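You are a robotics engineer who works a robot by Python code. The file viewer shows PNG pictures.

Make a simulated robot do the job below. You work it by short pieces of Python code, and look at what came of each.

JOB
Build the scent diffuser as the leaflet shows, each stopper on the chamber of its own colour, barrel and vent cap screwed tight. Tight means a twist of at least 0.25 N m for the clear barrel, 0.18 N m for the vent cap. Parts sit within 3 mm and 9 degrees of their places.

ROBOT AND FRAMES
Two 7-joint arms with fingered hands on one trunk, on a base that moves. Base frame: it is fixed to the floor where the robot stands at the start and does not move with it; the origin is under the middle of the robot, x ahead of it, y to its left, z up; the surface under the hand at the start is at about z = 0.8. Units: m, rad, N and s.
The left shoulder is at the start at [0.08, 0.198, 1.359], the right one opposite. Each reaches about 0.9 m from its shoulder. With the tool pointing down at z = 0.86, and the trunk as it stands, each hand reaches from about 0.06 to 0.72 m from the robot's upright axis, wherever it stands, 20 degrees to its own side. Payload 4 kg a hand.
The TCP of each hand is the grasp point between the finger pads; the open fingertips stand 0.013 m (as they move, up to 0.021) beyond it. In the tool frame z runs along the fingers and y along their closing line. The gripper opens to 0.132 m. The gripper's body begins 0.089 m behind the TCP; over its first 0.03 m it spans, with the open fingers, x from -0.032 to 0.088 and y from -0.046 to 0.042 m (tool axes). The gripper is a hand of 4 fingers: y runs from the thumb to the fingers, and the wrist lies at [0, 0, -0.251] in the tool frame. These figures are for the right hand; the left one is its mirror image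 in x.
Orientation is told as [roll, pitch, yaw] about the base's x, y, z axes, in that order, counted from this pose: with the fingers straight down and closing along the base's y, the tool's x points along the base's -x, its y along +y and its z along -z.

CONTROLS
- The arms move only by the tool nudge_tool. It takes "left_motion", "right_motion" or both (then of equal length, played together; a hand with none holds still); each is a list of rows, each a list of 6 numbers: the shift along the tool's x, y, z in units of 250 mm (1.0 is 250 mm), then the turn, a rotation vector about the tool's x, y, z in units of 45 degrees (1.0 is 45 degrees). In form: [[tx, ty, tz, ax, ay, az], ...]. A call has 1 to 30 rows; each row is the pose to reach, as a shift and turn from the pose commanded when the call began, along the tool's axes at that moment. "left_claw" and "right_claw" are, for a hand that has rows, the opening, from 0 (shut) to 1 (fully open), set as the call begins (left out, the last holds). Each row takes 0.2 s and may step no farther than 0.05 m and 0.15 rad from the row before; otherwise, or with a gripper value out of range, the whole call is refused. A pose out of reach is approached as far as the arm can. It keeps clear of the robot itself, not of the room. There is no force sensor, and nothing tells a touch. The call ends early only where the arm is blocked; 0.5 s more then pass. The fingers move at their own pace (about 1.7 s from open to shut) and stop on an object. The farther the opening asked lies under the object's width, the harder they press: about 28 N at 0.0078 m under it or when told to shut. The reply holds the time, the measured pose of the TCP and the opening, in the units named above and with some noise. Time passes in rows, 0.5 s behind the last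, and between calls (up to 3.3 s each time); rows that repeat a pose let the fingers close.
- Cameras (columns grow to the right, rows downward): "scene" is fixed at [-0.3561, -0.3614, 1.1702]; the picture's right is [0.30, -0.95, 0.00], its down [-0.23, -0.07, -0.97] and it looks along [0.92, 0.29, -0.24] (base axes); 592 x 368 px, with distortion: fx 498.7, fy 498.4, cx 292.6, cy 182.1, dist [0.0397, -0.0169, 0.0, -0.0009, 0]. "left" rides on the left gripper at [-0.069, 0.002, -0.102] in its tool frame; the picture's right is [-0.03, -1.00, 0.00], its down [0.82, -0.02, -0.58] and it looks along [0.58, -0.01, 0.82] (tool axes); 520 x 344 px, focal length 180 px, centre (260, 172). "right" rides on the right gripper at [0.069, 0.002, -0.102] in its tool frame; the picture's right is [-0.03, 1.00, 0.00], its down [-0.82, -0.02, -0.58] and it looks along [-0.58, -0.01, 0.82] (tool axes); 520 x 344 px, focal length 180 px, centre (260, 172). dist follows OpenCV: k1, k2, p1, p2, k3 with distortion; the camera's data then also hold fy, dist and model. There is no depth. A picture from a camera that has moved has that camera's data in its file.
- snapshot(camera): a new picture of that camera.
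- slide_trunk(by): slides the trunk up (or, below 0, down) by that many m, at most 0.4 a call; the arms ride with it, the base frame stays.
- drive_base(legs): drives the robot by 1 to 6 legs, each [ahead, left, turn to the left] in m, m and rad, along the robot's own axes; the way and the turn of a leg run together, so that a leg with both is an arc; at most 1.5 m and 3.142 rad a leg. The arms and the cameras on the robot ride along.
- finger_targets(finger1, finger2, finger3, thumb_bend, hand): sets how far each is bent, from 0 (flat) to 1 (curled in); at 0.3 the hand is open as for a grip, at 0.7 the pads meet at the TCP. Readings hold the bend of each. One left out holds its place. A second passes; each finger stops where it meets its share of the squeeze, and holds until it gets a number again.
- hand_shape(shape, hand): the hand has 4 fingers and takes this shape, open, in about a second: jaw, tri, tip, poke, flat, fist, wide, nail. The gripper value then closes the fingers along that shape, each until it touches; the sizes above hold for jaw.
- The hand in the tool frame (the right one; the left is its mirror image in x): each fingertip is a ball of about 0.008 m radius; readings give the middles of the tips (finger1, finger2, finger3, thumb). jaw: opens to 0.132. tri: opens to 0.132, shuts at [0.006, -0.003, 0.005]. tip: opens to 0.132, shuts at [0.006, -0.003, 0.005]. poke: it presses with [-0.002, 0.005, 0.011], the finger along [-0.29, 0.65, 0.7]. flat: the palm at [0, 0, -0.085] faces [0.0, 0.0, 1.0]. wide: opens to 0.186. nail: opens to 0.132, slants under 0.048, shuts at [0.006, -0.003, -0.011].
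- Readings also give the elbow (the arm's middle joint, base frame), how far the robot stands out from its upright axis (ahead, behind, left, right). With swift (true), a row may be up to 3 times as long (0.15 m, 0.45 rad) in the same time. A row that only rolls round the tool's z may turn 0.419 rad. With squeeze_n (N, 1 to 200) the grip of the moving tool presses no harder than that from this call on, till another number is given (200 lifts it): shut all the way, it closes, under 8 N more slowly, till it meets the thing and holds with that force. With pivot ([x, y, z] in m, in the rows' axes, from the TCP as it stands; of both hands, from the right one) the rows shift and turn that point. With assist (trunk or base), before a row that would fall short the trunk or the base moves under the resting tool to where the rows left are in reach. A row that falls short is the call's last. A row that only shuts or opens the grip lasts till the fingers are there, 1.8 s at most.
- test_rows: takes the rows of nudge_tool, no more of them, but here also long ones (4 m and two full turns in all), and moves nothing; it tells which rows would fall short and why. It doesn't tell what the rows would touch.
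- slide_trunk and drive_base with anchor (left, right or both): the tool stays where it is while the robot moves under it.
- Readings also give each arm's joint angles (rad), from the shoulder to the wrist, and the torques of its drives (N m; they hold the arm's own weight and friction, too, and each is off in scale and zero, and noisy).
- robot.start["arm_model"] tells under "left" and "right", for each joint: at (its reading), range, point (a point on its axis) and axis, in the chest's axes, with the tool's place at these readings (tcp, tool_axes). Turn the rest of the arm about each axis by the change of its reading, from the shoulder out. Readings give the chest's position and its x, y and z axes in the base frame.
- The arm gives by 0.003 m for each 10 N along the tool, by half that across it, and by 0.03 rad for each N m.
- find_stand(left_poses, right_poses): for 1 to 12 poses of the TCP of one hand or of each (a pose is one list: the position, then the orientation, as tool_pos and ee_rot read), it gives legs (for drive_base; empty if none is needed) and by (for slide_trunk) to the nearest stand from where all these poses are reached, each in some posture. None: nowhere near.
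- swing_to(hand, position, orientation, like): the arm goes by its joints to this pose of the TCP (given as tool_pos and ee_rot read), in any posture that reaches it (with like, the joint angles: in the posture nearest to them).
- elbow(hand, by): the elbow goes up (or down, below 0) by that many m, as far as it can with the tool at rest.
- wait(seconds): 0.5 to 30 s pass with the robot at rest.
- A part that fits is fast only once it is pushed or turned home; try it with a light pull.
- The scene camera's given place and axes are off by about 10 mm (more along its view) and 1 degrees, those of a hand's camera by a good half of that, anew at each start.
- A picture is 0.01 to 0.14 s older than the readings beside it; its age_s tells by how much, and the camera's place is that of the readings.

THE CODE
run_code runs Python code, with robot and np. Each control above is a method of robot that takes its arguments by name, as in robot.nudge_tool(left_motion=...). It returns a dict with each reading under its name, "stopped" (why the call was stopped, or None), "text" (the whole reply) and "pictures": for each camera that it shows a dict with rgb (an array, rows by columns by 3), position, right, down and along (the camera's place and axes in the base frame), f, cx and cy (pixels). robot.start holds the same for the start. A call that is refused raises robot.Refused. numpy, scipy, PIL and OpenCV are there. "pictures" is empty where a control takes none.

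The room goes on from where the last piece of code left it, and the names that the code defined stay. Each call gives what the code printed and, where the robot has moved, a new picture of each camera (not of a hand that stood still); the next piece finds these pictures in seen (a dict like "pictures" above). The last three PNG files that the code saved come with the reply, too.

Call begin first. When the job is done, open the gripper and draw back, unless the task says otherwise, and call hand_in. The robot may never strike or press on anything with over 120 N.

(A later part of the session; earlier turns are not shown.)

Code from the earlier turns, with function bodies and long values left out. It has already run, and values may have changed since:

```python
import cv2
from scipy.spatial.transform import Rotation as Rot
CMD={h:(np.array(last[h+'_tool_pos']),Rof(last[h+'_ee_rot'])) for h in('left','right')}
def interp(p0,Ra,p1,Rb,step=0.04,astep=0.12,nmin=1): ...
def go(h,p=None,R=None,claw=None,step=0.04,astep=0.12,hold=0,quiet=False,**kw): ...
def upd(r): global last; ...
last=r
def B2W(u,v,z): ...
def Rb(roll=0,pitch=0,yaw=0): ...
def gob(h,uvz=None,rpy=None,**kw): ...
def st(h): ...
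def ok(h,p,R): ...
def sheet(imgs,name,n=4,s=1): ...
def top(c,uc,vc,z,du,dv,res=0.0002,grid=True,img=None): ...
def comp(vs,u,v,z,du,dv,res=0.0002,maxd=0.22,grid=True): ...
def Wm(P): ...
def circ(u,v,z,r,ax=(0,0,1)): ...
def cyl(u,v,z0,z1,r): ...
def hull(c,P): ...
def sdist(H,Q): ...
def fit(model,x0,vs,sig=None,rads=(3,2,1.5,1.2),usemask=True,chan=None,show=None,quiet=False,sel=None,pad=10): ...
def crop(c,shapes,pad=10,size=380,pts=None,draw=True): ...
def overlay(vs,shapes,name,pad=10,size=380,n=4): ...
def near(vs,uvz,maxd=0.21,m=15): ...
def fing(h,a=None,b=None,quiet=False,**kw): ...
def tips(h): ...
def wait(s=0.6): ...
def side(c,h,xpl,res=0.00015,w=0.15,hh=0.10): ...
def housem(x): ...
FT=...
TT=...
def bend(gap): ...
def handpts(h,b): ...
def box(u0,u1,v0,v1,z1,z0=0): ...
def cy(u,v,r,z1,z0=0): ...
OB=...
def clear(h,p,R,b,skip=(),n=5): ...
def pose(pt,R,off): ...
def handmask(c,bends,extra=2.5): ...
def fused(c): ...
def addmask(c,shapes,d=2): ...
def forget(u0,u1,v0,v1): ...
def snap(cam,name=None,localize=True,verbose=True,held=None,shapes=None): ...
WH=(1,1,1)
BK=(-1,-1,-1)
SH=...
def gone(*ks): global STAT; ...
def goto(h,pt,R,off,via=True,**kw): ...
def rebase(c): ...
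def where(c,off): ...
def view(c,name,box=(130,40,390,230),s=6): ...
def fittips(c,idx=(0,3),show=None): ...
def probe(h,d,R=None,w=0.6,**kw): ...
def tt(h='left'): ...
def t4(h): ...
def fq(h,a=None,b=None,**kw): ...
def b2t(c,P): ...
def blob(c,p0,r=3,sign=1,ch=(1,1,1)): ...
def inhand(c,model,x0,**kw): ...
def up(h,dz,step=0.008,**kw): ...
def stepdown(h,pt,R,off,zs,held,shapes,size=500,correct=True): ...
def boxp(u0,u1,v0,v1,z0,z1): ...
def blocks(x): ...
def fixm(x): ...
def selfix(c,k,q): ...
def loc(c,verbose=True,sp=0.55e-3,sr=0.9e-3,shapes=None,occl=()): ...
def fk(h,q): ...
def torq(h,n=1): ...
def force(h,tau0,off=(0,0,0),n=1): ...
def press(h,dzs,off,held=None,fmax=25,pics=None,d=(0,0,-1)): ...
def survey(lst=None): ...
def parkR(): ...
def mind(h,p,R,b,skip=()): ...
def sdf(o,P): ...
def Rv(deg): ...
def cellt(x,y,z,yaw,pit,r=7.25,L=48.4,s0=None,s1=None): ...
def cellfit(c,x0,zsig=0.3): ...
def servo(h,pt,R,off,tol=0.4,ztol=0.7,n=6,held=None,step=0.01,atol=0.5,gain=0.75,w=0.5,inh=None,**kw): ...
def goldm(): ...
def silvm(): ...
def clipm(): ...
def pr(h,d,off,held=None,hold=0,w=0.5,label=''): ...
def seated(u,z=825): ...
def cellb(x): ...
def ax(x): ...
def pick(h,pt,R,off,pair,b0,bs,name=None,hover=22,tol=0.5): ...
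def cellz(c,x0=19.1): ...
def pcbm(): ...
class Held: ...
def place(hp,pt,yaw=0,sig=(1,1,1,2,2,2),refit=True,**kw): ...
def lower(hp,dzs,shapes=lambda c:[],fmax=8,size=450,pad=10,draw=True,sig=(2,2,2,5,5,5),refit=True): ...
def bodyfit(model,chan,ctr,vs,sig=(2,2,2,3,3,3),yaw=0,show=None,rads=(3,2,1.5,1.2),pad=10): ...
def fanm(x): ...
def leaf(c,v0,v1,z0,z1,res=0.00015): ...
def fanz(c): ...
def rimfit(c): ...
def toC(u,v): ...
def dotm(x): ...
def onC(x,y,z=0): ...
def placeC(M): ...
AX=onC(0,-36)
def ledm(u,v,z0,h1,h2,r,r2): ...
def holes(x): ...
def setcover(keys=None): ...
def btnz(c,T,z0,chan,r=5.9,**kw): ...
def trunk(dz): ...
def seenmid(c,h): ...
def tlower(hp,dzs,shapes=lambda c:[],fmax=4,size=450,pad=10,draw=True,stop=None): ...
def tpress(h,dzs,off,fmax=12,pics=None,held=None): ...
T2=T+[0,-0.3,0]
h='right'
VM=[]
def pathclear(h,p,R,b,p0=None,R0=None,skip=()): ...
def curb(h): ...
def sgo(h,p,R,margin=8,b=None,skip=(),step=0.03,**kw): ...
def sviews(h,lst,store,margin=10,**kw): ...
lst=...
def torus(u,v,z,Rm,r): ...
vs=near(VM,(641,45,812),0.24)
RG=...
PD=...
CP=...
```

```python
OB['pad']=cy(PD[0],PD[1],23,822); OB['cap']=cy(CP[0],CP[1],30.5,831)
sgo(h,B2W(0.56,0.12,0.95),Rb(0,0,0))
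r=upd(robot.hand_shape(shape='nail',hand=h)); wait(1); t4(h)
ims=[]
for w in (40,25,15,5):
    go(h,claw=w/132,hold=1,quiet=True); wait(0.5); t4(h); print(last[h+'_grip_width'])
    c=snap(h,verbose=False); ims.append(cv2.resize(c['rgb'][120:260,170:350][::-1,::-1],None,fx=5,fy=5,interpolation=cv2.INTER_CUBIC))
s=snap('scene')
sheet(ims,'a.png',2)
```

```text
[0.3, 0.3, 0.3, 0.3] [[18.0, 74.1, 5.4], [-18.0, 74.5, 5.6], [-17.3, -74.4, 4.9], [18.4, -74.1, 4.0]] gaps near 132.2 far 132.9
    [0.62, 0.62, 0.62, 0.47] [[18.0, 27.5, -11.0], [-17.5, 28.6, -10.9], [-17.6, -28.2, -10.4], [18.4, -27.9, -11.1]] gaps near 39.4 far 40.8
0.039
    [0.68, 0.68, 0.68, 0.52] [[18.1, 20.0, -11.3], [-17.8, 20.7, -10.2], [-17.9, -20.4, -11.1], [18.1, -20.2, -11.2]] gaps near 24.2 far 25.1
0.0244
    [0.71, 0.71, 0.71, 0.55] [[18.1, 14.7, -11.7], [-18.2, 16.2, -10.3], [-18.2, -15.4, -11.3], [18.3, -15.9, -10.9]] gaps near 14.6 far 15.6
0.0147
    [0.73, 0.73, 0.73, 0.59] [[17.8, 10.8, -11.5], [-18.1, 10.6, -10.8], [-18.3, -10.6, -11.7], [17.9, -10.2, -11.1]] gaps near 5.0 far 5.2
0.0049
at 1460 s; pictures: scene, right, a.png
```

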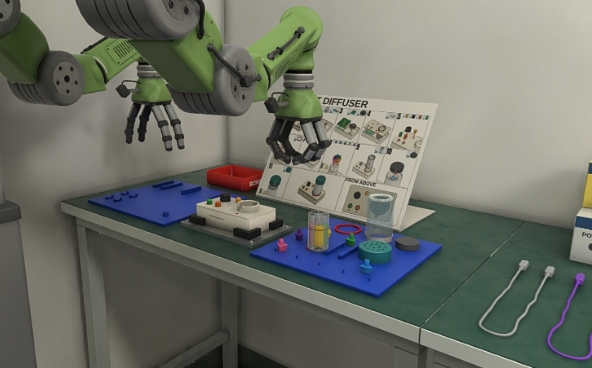

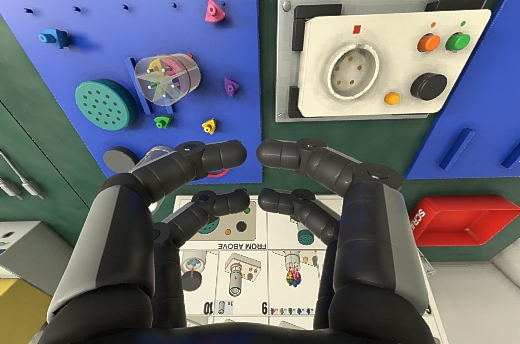

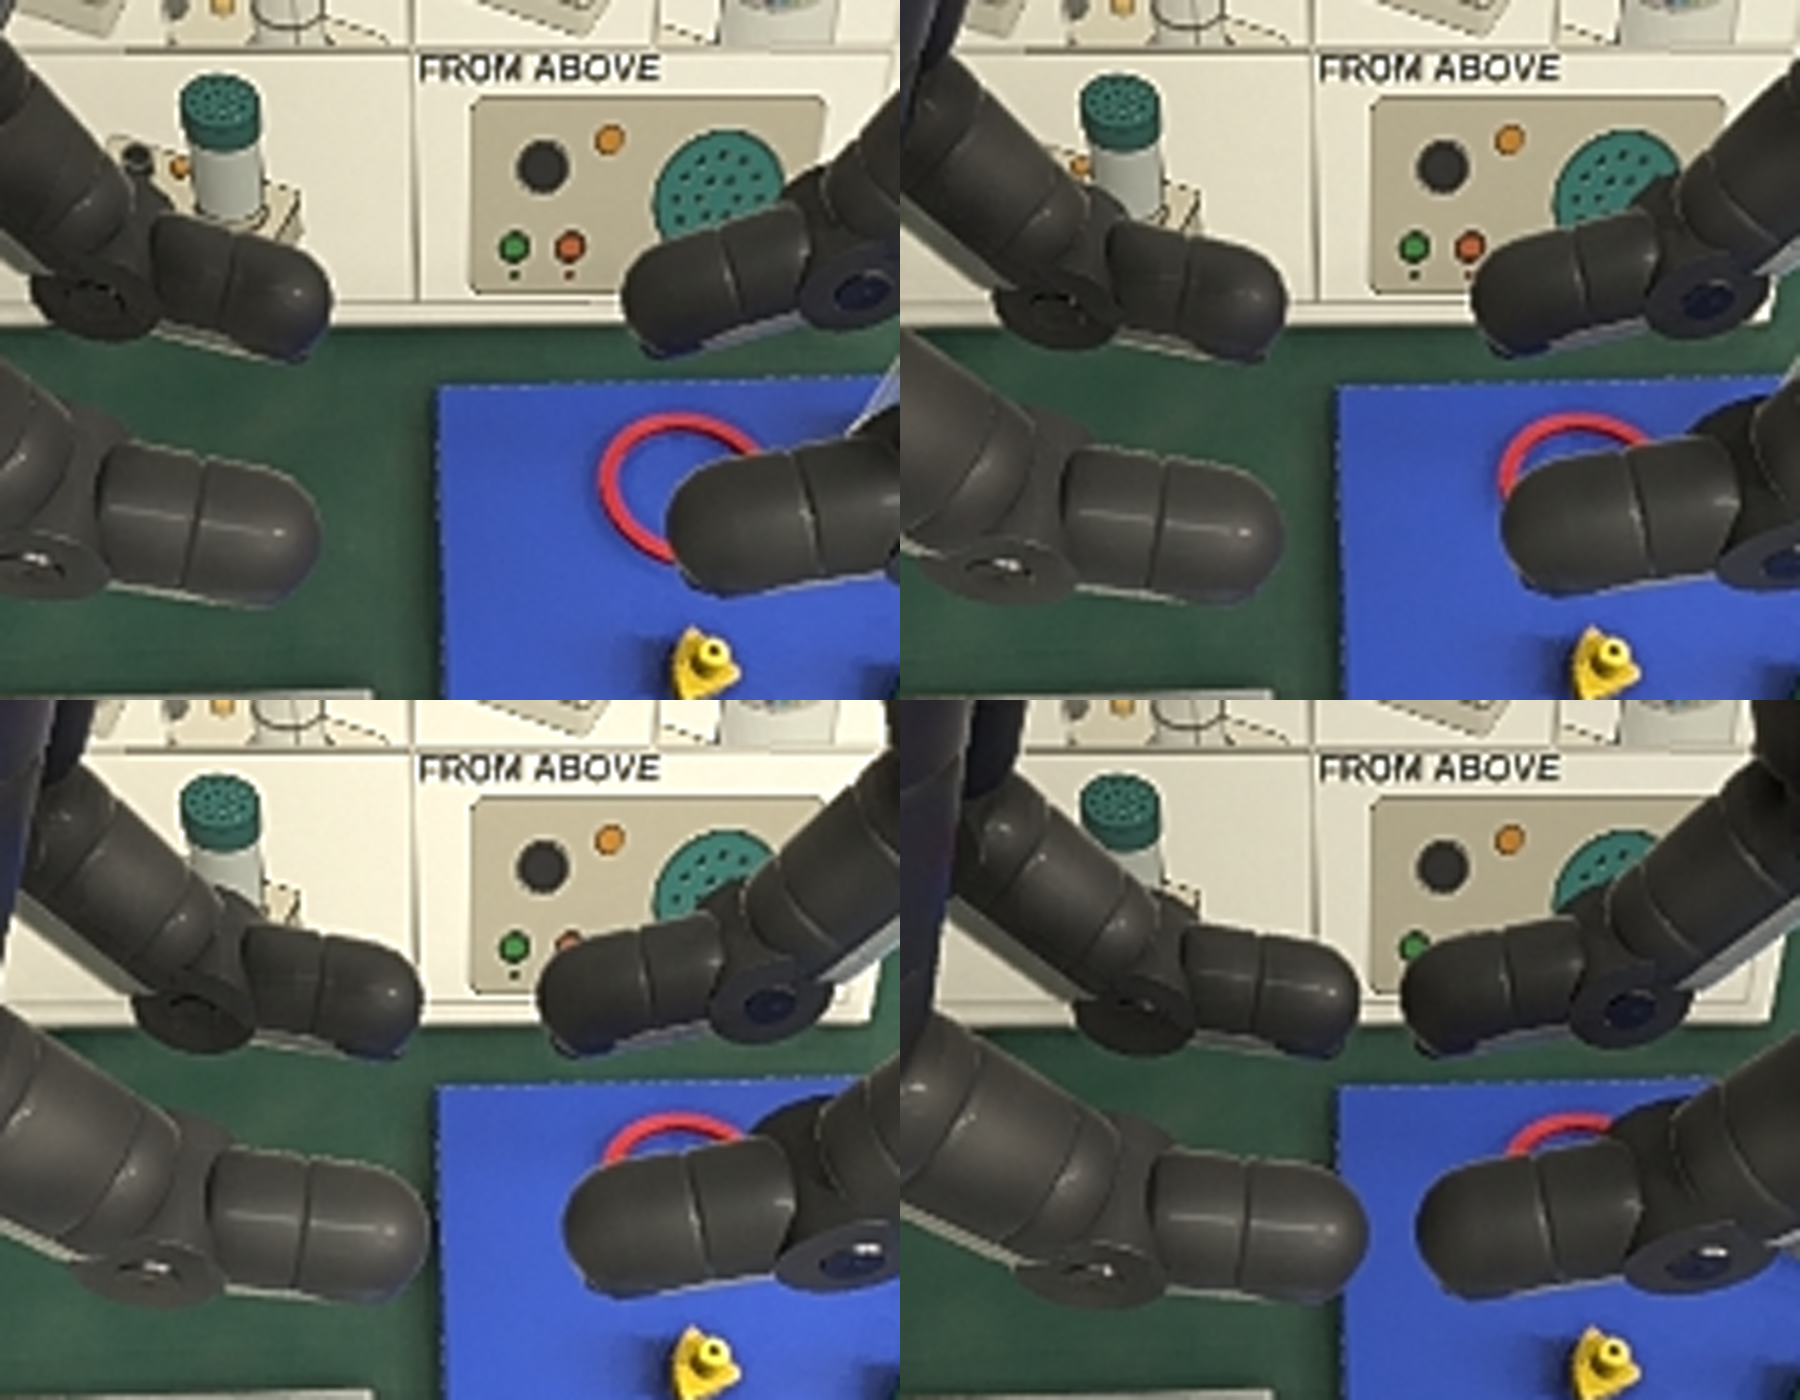

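```python
ims=[]
for w in (70,60,54,50,47,43):
    go(h,claw=w/132,hold=1,quiet=True); wait(0.8); t4(h); print(w,last[h+'_grip_width'])
    c=snap(h,verbose=False); ims.append(cv2.resize(c['rgb'][120:260,150:370][::-1,::-1],None,fx=3,fy=3,interpolation=cv2.INTER_CUBIC))
sheet(ims,'a.png',3)
BR=fit(lambda x:[circ(x[0],x[1],x[2],x[3]),circ(x[0],x[1],x[2],x[4])],[638,-29,905,24,17.5],VM[6:10],sig=[4,4,8,3,3],chan=[WH,BK],rads=(7,5,3,2,1.2),show='b.png',pad=25)
```

```text
[0.49, 0.49, 0.49, 0.46] [[18.3, 43.2, 4.3], [-18.3, 43.4, 4.0], [-18.4, -42.3, 4.0], [18.5, -43.8, 3.3]] gaps near 71.0 far 69.7
70 0.0701
    [0.53, 0.54, 0.53, 0.4] [[17.7, 38.1, -3.1], [-18.2, 38.3, -3.1], [-17.9, -38.2, -3.1], [17.6, -38.5, -3.5]] gaps near 60.6 far 60.5
60 0.0593
    [0.56, 0.56, 0.56, 0.4] [[18.2, 35.6, -7.4], [-17.2, 34.7, -6.9], [-19.0, -35.8, -7.4], [18.5, -35.2, -7.0]] gaps near 54.8 far 54.5
54 0.0537
    [0.58, 0.58, 0.58, 0.43] [[18.4, 32.2, -9.4], [-17.2, 33.4, -9.1], [-18.1, -33.8, -8.5], [17.5, -32.9, -8.8]] gaps near 49.1 far 51.2
50 0.0497
    [0.6, 0.6, 0.6, 0.42] [[17.9, 30.6, -9.6], [-17.3, 31.1, -10.7], [-18.1, -30.8, -11.1], [18.4, -30.8, -10.9]] gaps near 45.4 far 45.9
47 0.0475
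    [0.61, 0.61, 0.61, 0.44] [[18.1, 30.3, -10.8], [-17.5, 30.0, -10.4], [-18.1, -30.9, -10.8], [18.4, -30.3, -10.4]] gaps near 44.6 far 44.9
43 0.0424
fit [640.65 -28.29 896.31  24.07  16.77] n 826 med 0.17
at 1473 s; pictures: scene, right, a.png, b.png
```

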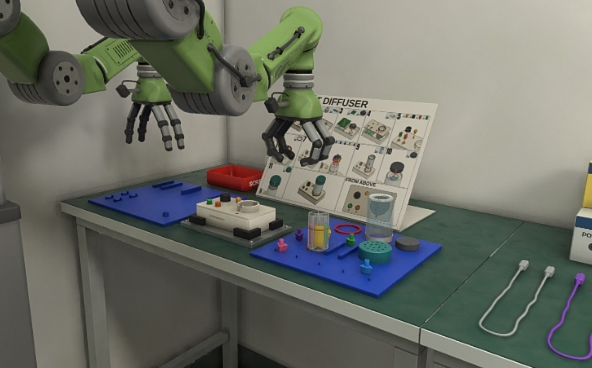

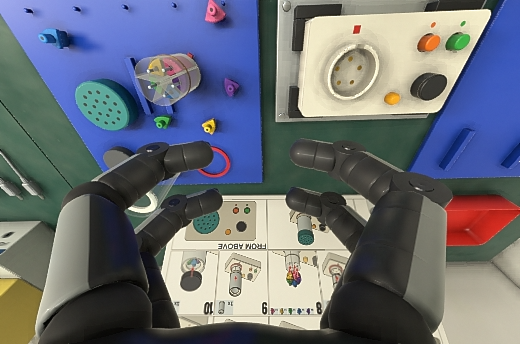

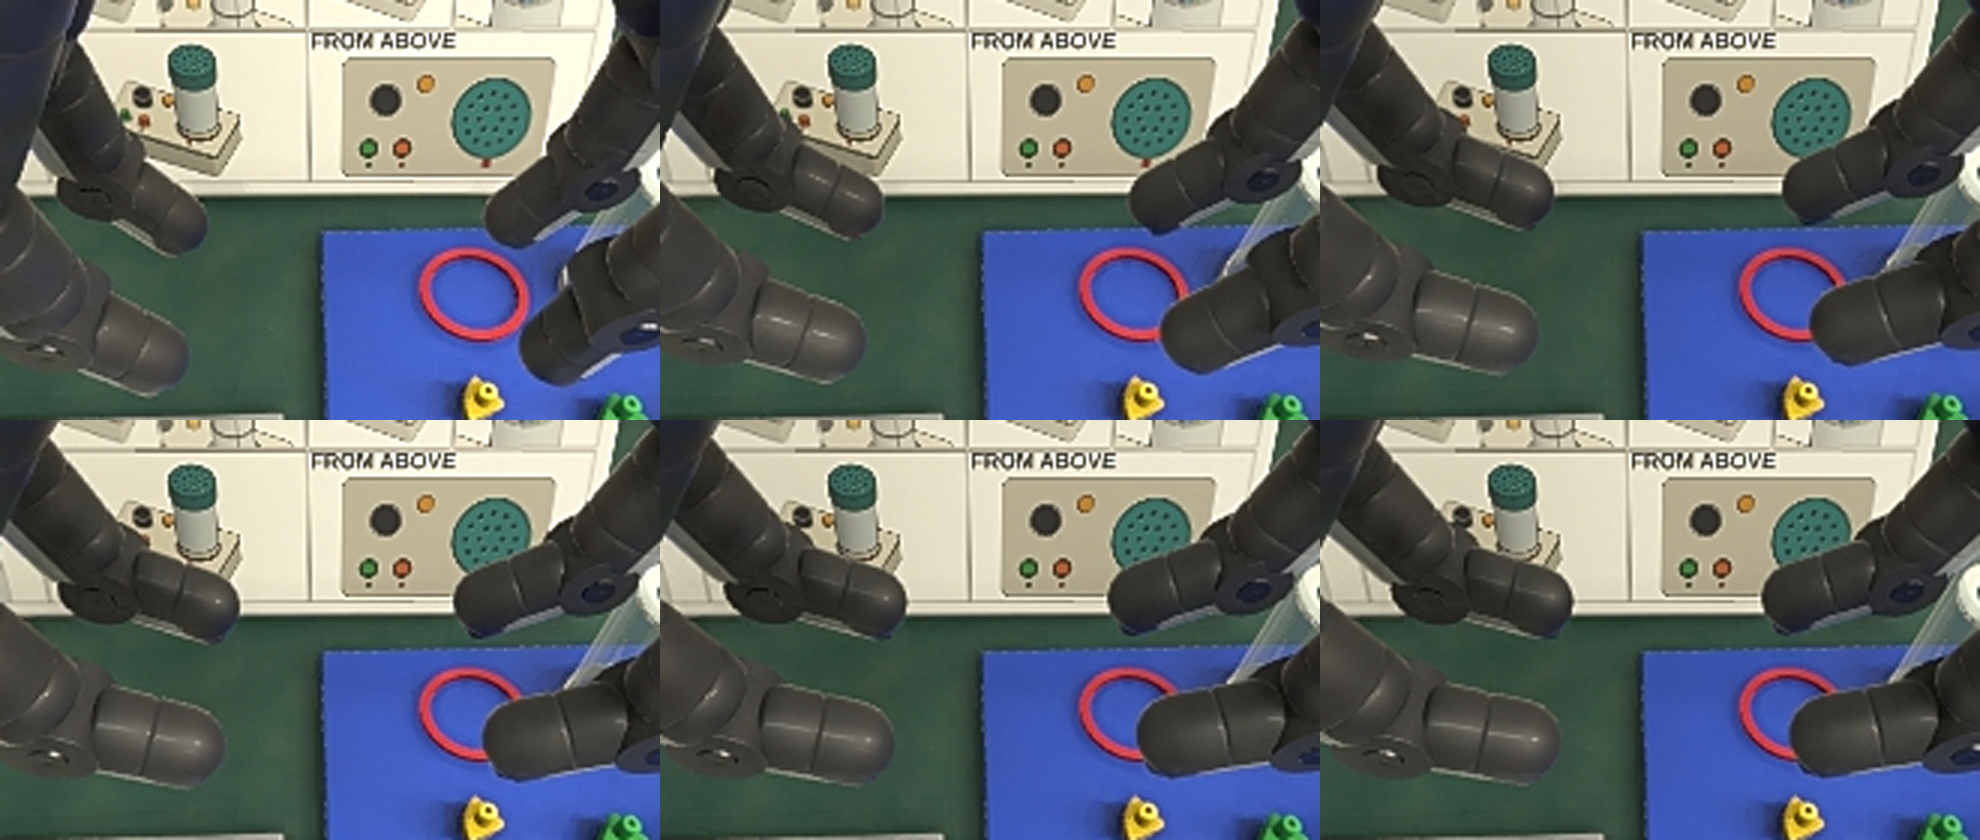

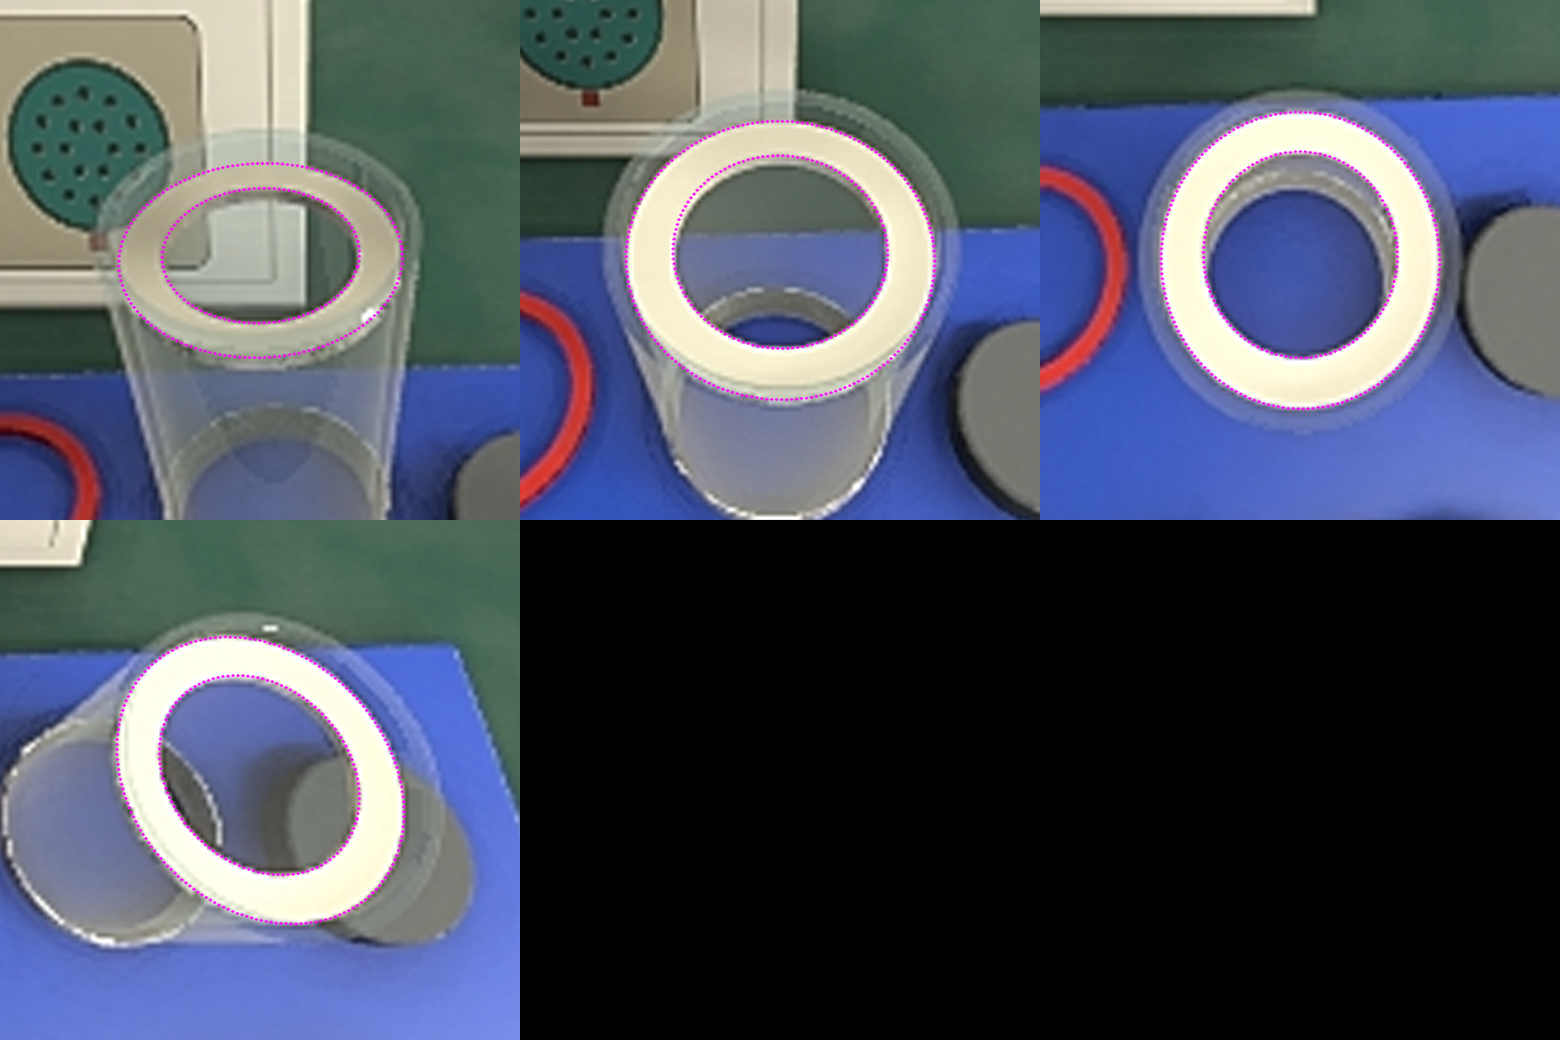

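```python
OB['barrel']=cy(BR[0],BR[1],27.5,904)
from scipy.spatial import ConvexHull
def sector(Ro,g,rc,n=14):
    # 72 deg sector along +x from the cartridge axis, sides set in by g, corners rounded by rc; origin at the knob (11.5 out)
    ha=np.radians(36); gi=g+rc; Ri=Ro-rc; a=ha-np.arcsin(gi/Ri)
    core=[(gi/np.sin(ha),0)]+[(Ri*np.cos(t),Ri*np.sin(t)) for t in np.linspace(-a,a,n)]
    core=np.array(core); t=np.linspace(0,2*np.pi,16,endpoint=False)
    P=(core[:,None]+rc*np.c_[np.cos(t),np.sin(t)][None]).reshape(-1,2); return P-[11.5,0]
def prism(P,z0,z1): return np.vstack([np.c_[P,np.full(len(P),z0)],np.c_[P,np.full(len(P),z1)]])
def stopm(Rf=19.8,gf=0.4,Rp=18.3,gp=1.5,z1=10,z2=13,z3=22,rk=4,kx=0):
    return [prism(sector(Rf,gf,1.0),z1,z2-0.3),prism(sector(Rp,gp,1.2),0.3,z1),np.vstack([cyl(kx,0,z2,z3-0.8,rk),circ(kx,0,z3,rk-0.8)]),circ(kx,0,z3,1.6)]
def posed(M,u,v,z,yaw):
    Rr=Rot.from_euler('z',yaw,degrees=True).as_matrix(); return [P@Rr.T+[u,v,z] for P in M]
def unionfit(model,x0,vs,sig,chan,nsil=3,its=(5,3,2,1.3),show=None,pad=6,usemask=True):
    x=np.array(x0,float)
    for rad in its:
        cur=model(x); HH={id(c):[hull(c,P) for P in cur[:nsil]] for c in vs}
        def sel(c,k,q):
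            g=np.ones(len(q),bool)
            if k<nsil:
                for j,H in enumerate(HH[id(c)]):
                    if j!=k: g&=sdist(H,q)>0.6
            return g
        dx=x-np.array(x0,float)
        x=fit(model,x,vs,sig=sig,chan=chan,rads=(rad,rad),sel=sel,quiet=rad!=its[-1],usemask=usemask)
    if show: overlay(vs,lambda c:model(x),show,pad=pad)
    return x
# knob tops by triangulating the dark holes
SG={'pink':(463,85),'purple':(532,92),'yellow':(580,57),'sgreen':(571,-6),'blue':(479,-91)}
ims=[]
for k,(u,v) in SG.items():
    ims.append(comp(VM,u/1e3,v/1e3,0.822,0.05,0.05,res=0.00013,maxd=0.2))
    c=near(VM,(u,v,822),0.3)
    c=sorted(c,key=lambda c:np.linalg.norm((c['position']-Wm((u,v,822)))[:2]))[0]
    ims.append(top(c,u/1e3,v/1e3,0.822,0.05,0.05,res=0.00013))
sheet(ims[0::2]+ims[1::2],'a.png',5)
```

```text
at 1473 s; pictures: a.png
```

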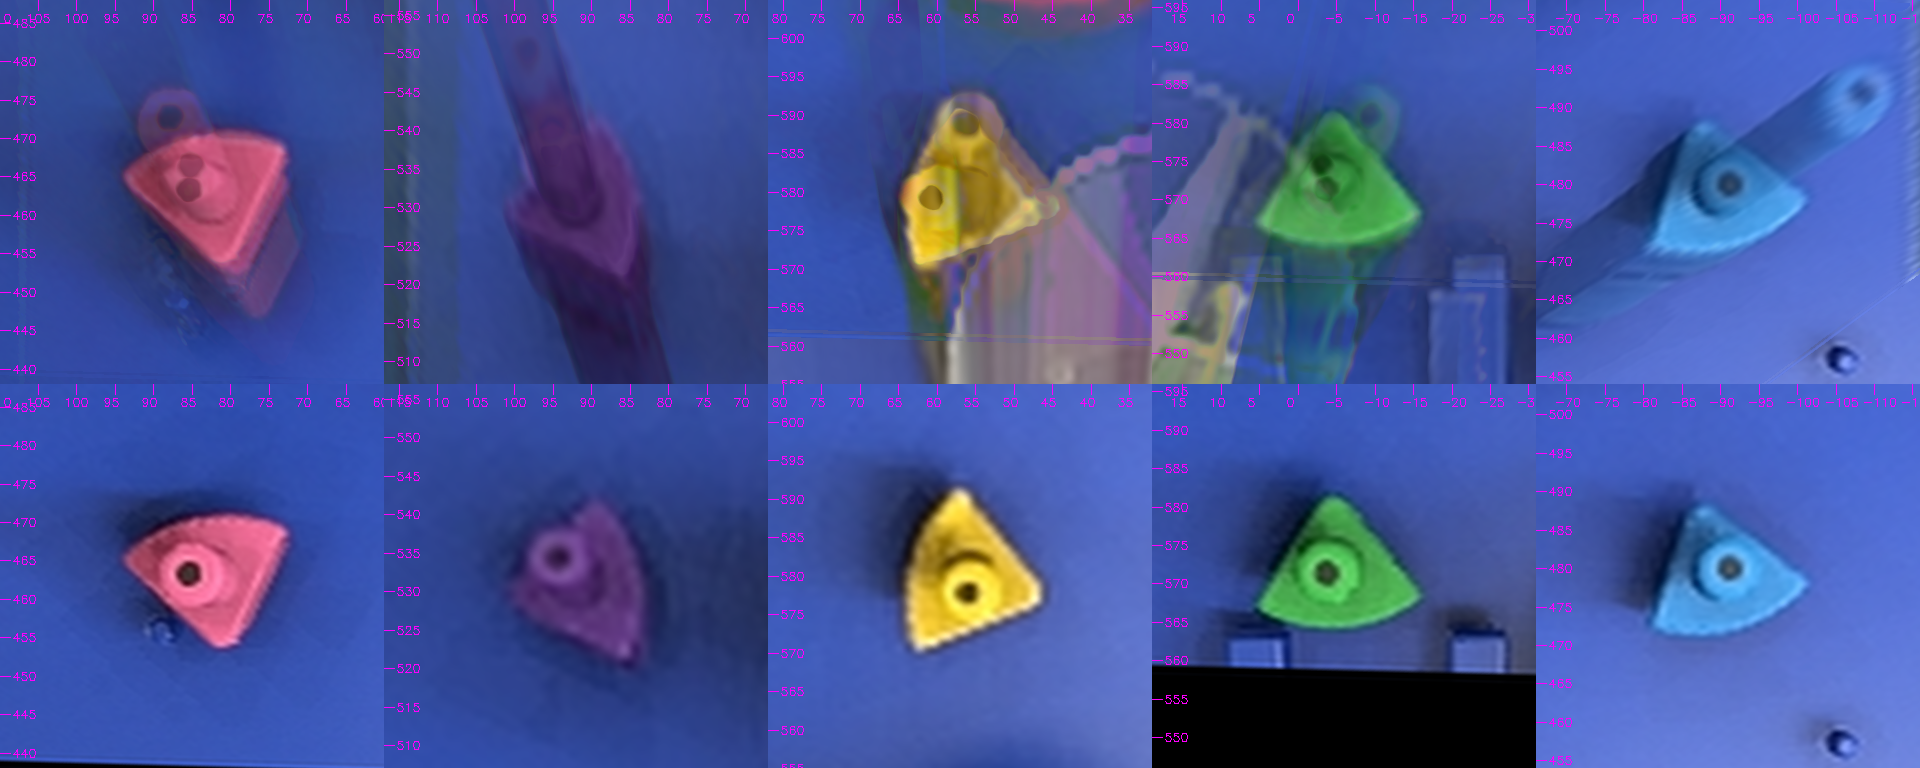

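```python
PK=(1,0,-0.3)
def m(x): return posed(stopm(*x[3:]),x[0],x[1],809,x[2])
xp=unionfit(m,[463.3,82.8,10,19.8,0.4,18.3,1.5,10,13,22,4,0],VM[0:5],[2,2,8,1,0.5,1,0.5,1,1,1,0.5,0.5],[PK,PK,PK,BK],show='a.png')
SM=stopm(*xp[3:]); STP={'pink':xp[:3]}
SCH={'pink':PK,'purple':(0.5,-0.5,-0.7),'yellow':(1,1,-0.7),'sgreen':(0,1,-0.8),'blue':(0,1,0.3)}
G0={'purple':(531,91,-83,[0,1,2,3,4]),'yellow':(580,56.5,77,[0,5,6,7,8,9]),'sgreen':(571.5,-5,183,[0,5,6,7,8,9]),'blue':(479.5,-90.5,200,[0,5])}
ims=[]
for k,(u,v,y,ix) in G0.items():
    vs=[VM[i] for i in ix]; ch=SCH[k]
    STP[k]=unionfit(lambda x:posed(SM,x[0],x[1],809,x[2]),[u,v,y],vs,[2,2,8],[ch,ch,ch,BK],its=(3,2,1.3))
    ims+=[crop(c,posed(SM,*STP[k][:2],809,STP[k][2]),pad=5,size=320) for c in (vs*3)[:6]]
sheet(ims,'b.png',6)
```

```text
fit [463.05  82.93  11.59  19.16   0.59  18.36   1.17   8.3   13.34  22.79   3.97  -0.13] n 335 med 0.22
fit [531.32  92.25 -80.47] n 242 med 0.32
fit [579.62  56.05  75.41] n 300 med 0.23
fit [572.02  -4.96 183.01] n 289 med 0.18
fit [479.45 -90.   195.57] n 97 med 0.22
at 1473 s; pictures: a.png, b.png
```

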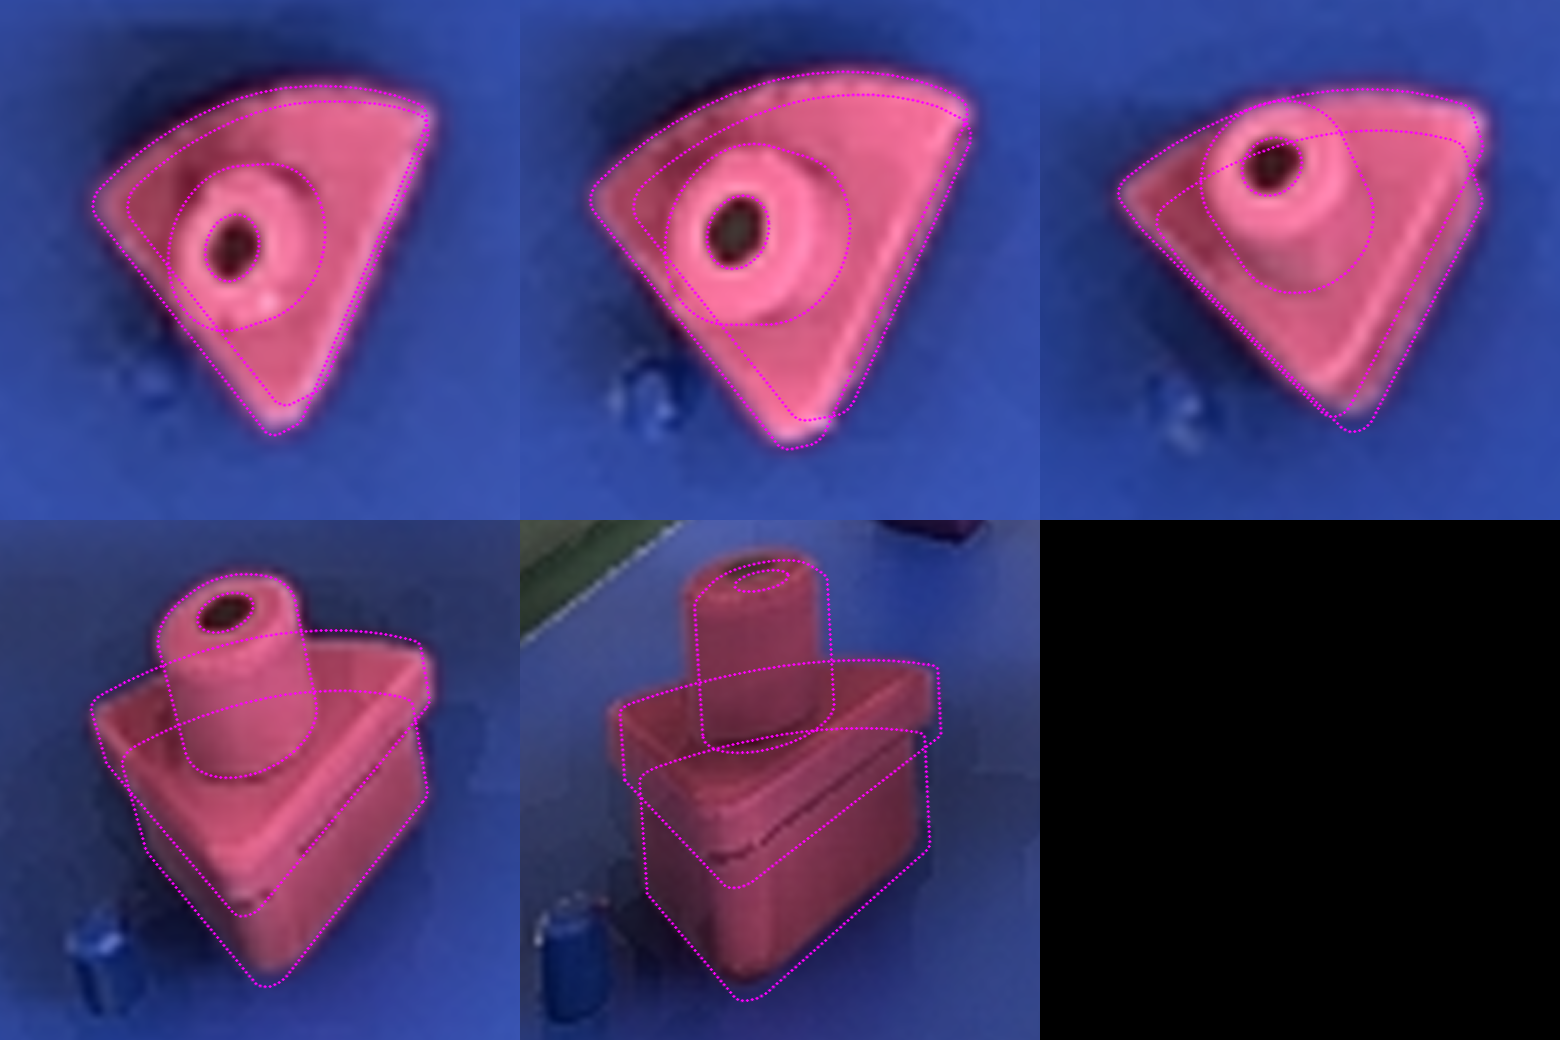

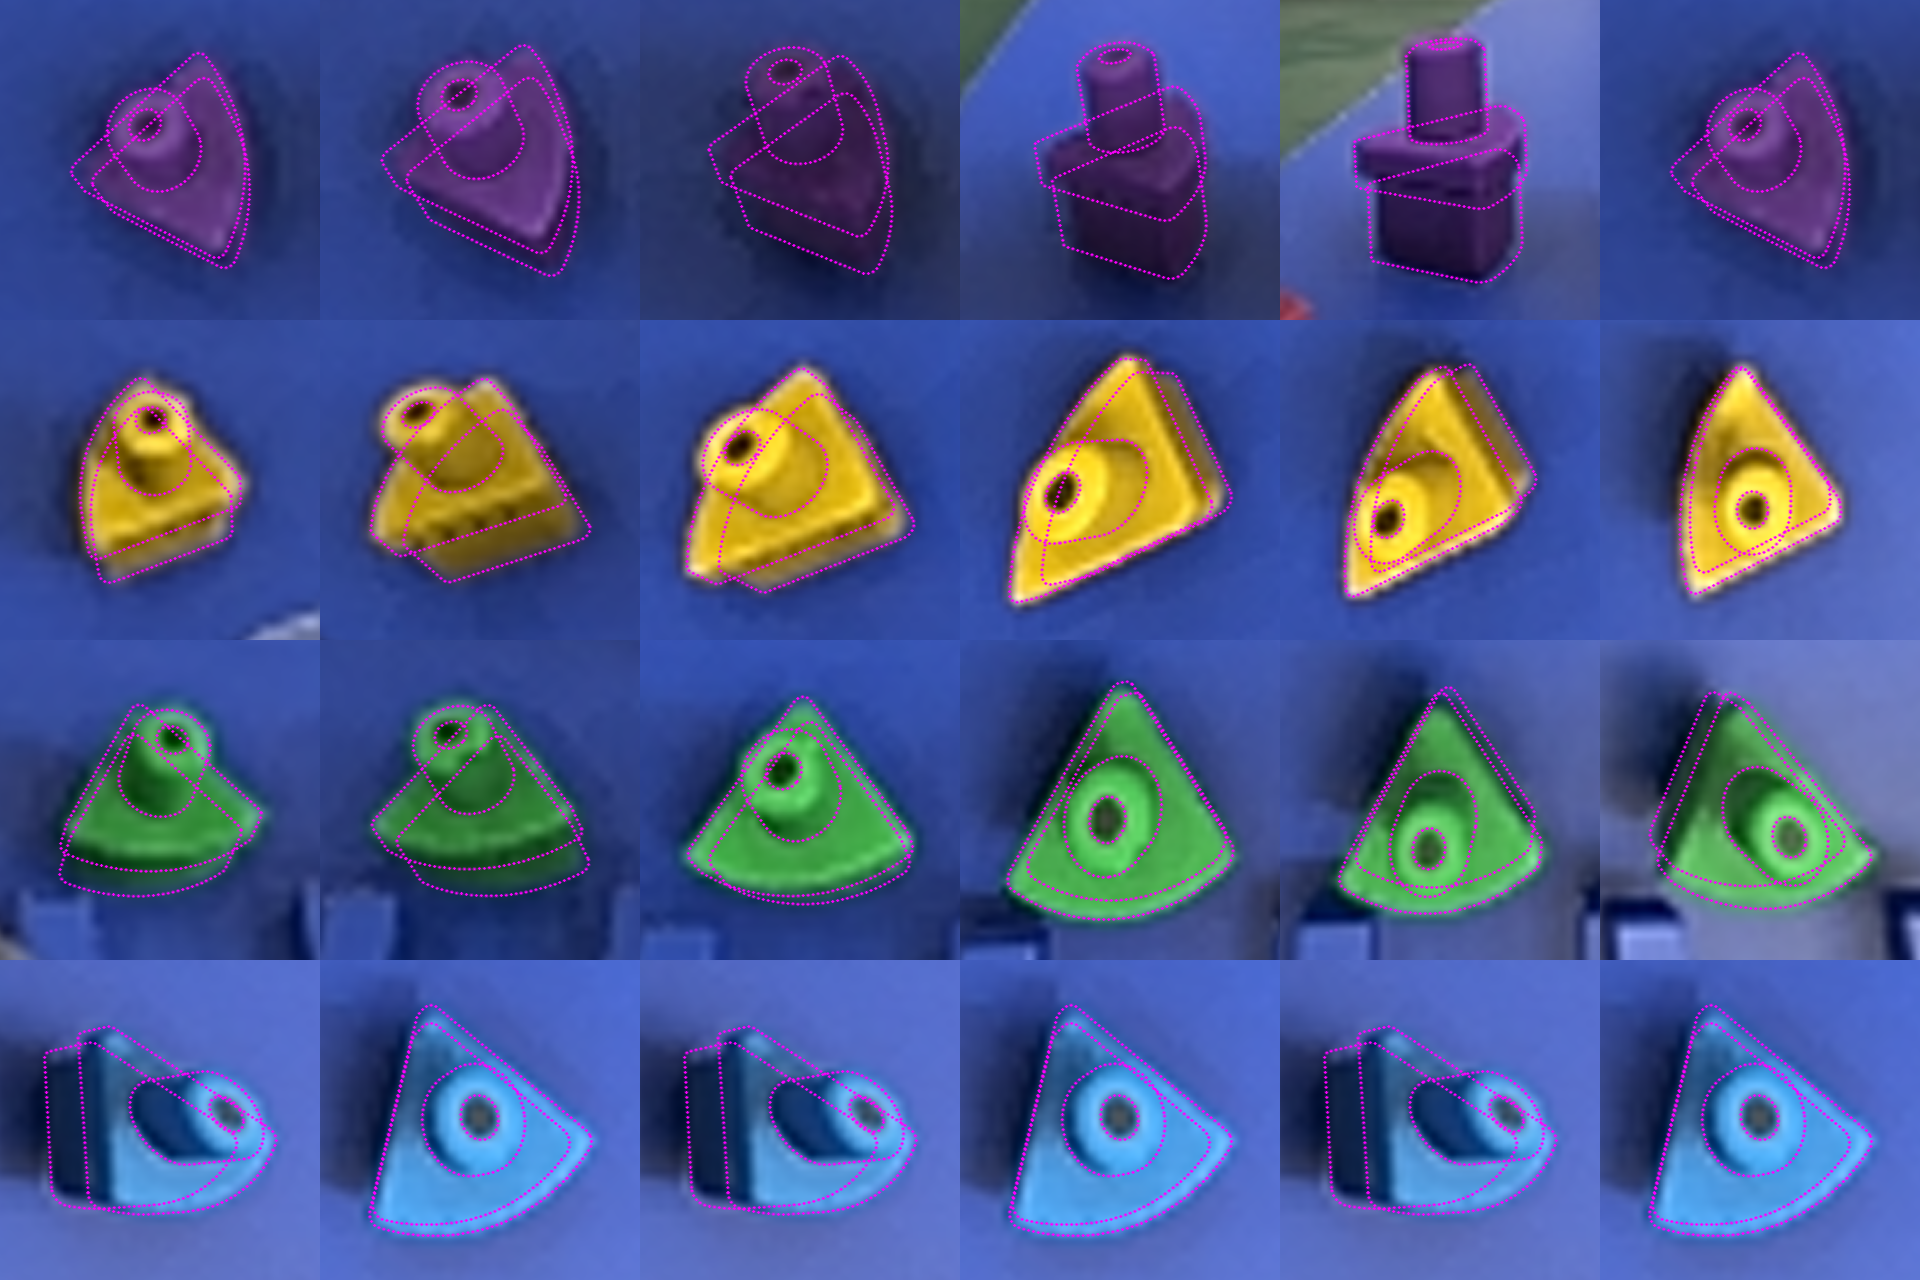

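```python
for T_ in (FT,TT):
    T_[20.0]=[(63.5,-52.5),(54,-17.5),(33,-9.5)]; T_[21.0]=[(61,-51),(49,-18.5),(28,-11)]
for k,x in STP.items(): OB[k]=cy(x[0],x[1],12,822.5); OB[k+'k']=cy(x[0],x[1],4,832)
OB['railA']=box(499,563,1,9,821); OB['railB']=box(499,563,-28,-19,821)
NAIL=np.array([0,0,-10.]); 
for yaw in (-90,-75,-65,-60,-55,-50,-45): print(yaw,mind(h,*pose((RG[0],RG[1],817.5),Rb(0,0,yaw),NAIL),[20]*4,skip=('mat',)))
for yaw in (-90,-75,-60,-45,0,45,90): print('housing',yaw,mind(h,*pose((AX[0],AX[1],861),Rb(0,0,yaw),NAIL),[20]*4,skip=('cov','collar','wN','wF','wR')))
SH['ring']=(cyl(RG[0],RG[1],809.3,RG[2],RG[3]),(1,0,0)); SH['ringi']=(circ(RG[0],RG[1],RG[5],RG[4]),(-1,0,0))
SH['ledge']=(circ(BR[0],BR[1],BR[2],BR[3]),WH)
for k,x in STP.items(): SH[k]=(posed(SM,x[0],x[1],809,x[2])[3],BK)
R=Rb(0,0,-60)
go(h,claw=50/132,hold=1,quiet=True); wait(0.5)
r=sgo(h,*pose((RG[0],RG[1],850),R,NAIL),margin=5,b=[20]*4); st(h); t4(h)
c=servo(h,(RG[0],RG[1],835),R,NAIL,tol=0.8,ztol=1.5,n=3); view(c,'a.png',(130,60,390,260),5)
```

```text
-90 (-6.5, 'yellow', 'thm')
-75 (-6.9, 'yellow', 'thd')
-65 (-2.2, 'yellow', 'thm')
-60 (2.4, 'yellow', 'thm')
-55 (2.8, 'barrel', 'body')
-50 (-0.6, 'barrel', 'f3p')
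-45 (-5.1, 'barrel', 'f3p')
housing -90 (20.9, 'ledb', 'f1d')
housing -75 (11.7, 'ledb', 'f1d')
housing -60 (1.2, 'ledb', 'f1d')
housing -45 (-3.6, 'ledb', 'f1d')
housing 0 (-3.0, 'ledb', 'f2d')
housing 45 (5.0, 'orangeb', 'f2m')
housing 90 (20.9, 'ledb', 'f3d')
right uvz [0.6405 0.0423 0.8433] rpy [ -0.1  -0.1 -60.2] w 0.0495 err mm [-2.9 -3.4  3.3] deg [-0.2  0.  -0.2] q [-0.05  0.34  0.27  0.99  2.5   1.95  2.03]
    [0.58, 0.58, 0.58, 0.42] [[18.0, 32.8, -8.9], [-18.3, 32.4, -10.5], [-17.9, -32.8, -10.1], [18.0, -33.0, -9.5]] gaps near 49.8 far 49.2
  servo err [-3.31 -2.32  4.4 ] [-0.11  0.07 -0.2 ]
  servo err [-0.18  1.22 -0.23] [-0.16  0.07 -0.22]
  servo err [-0.51 -0.1   0.32] [-0.13  0.02 -0.16]
at 1480 s; pictures: scene, right, a.png
```

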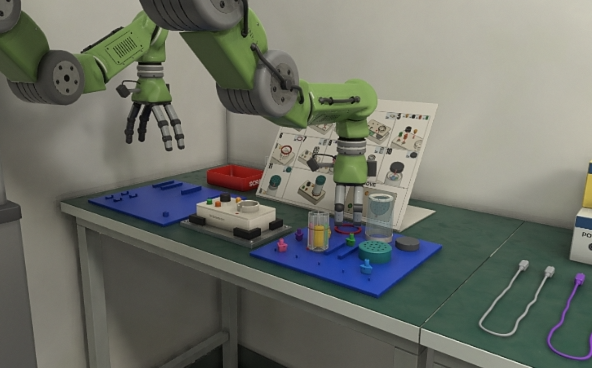

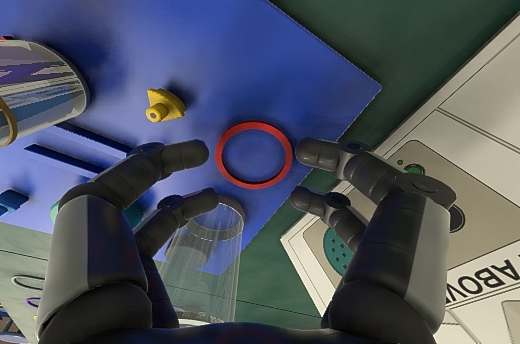

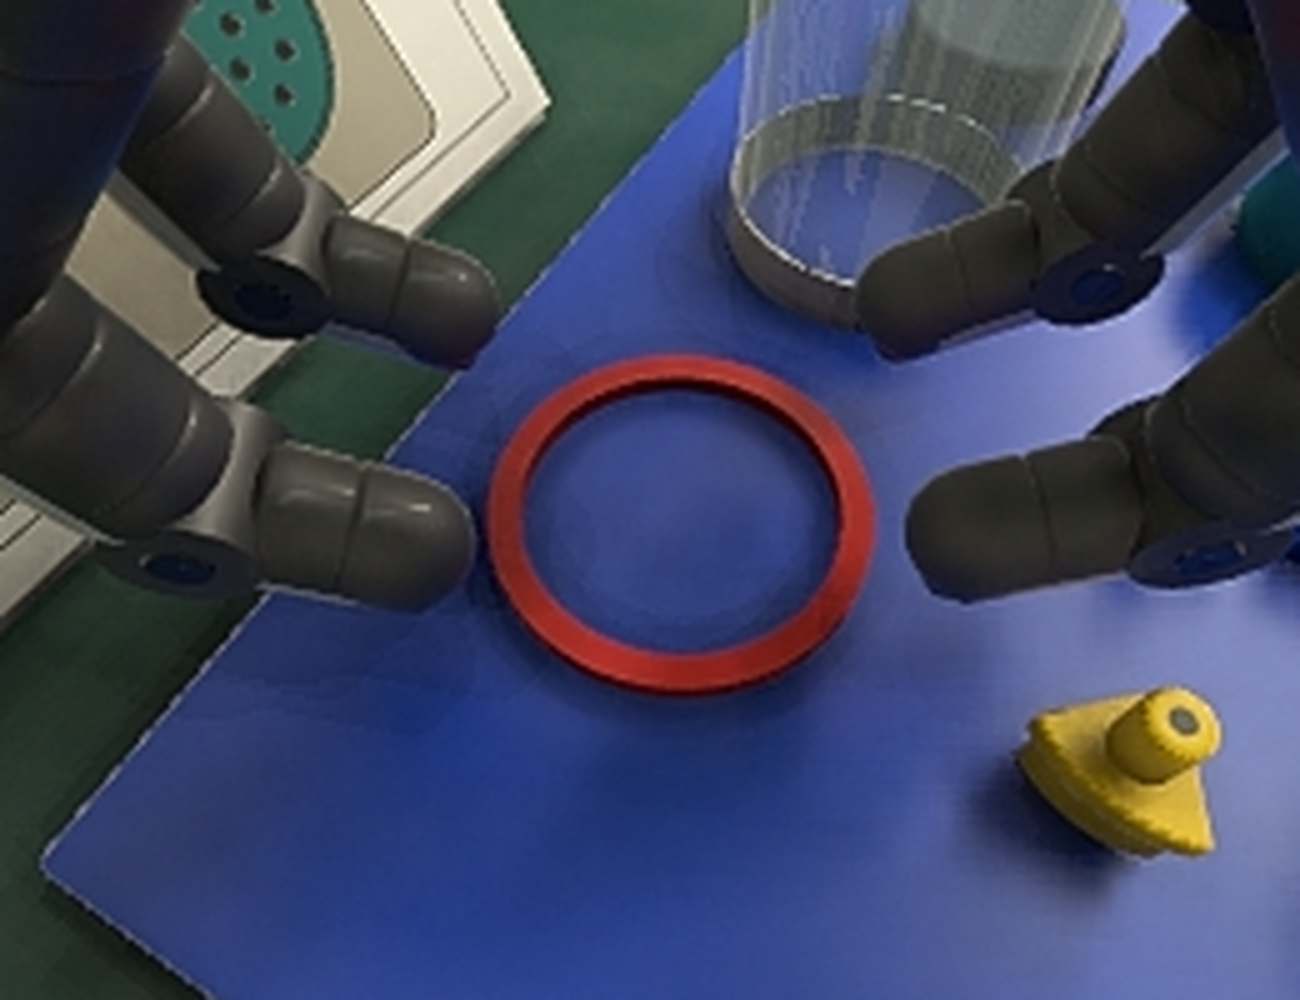

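```python
R=Rb(0,0,-62)
c=servo(h,(RG[0],RG[1],822),R,NAIL,tol=0.6,ztol=1,n=5,step=0.004); t4(h)
c,tot=tpress(h,[1.5,1.2,1.0,1.0,0.8],NAIL,fmax=2.2,pics=lambda c:[cyl(RG[0],RG[1],809,812.6,28.5),cyl(RG[0],RG[1],809,812.6,40)])
view(c,'b.png',(130,60,390,260),5)
```

```text
servo err [-0.24 -0.37  0.99] [-0.07  0.11 -0.04]
    [0.58, 0.58, 0.58, 0.42] [[18.0, 32.8, -8.9], [-18.3, 32.4, -10.5], [-17.9, -32.8, -10.1], [18.0, -33.0, -9.5]] gaps near 49.8 far 49.2
dz 1.5 pt [643.6  44.9 820.5] defl [ 0.3 -0.7 -0.5] F [-0. -0.  0.] tips [[33.0, -9.0], [32.0, -10.0], [-33.0, -10.0], [-33.0, -10.0]]
dz 2.7 pt [643.4  45.4 819.7] defl [ 0.  -0.2 -0.1] F [0. 0. 1.] tips [[33.0, -9.0], [32.0, -10.0], [-33.0, -10.0], [-33.0, -10.0]]
dz 3.7 pt [643.5  45.  819. ] defl [ 0.2 -0.6  0.2] F [-0. -0.  1.] tips [[33.0, -9.0], [32.0, -10.0], [-33.0, -10.0], [-33.0, -10.0]]
dz 4.7 pt [643.6  45.  817.5] defl [ 0.2 -0.6 -0.3] F [ 0.  0. -0.] tips [[33.0, -9.0], [32.0, -10.0], [-33.0, -10.0], [-33.0, -10.0]]
dz 5.5 pt [643.8  44.9 817.1] defl [ 0.5 -0.7  0.1] F [-0.  1.  1.] tips [[33.0, -9.0], [32.0, -10.0], [-33.0, -10.0], [-33.0, -10.0]]
at 1488 s; pictures: scene, right, left, a.png, b.png
```

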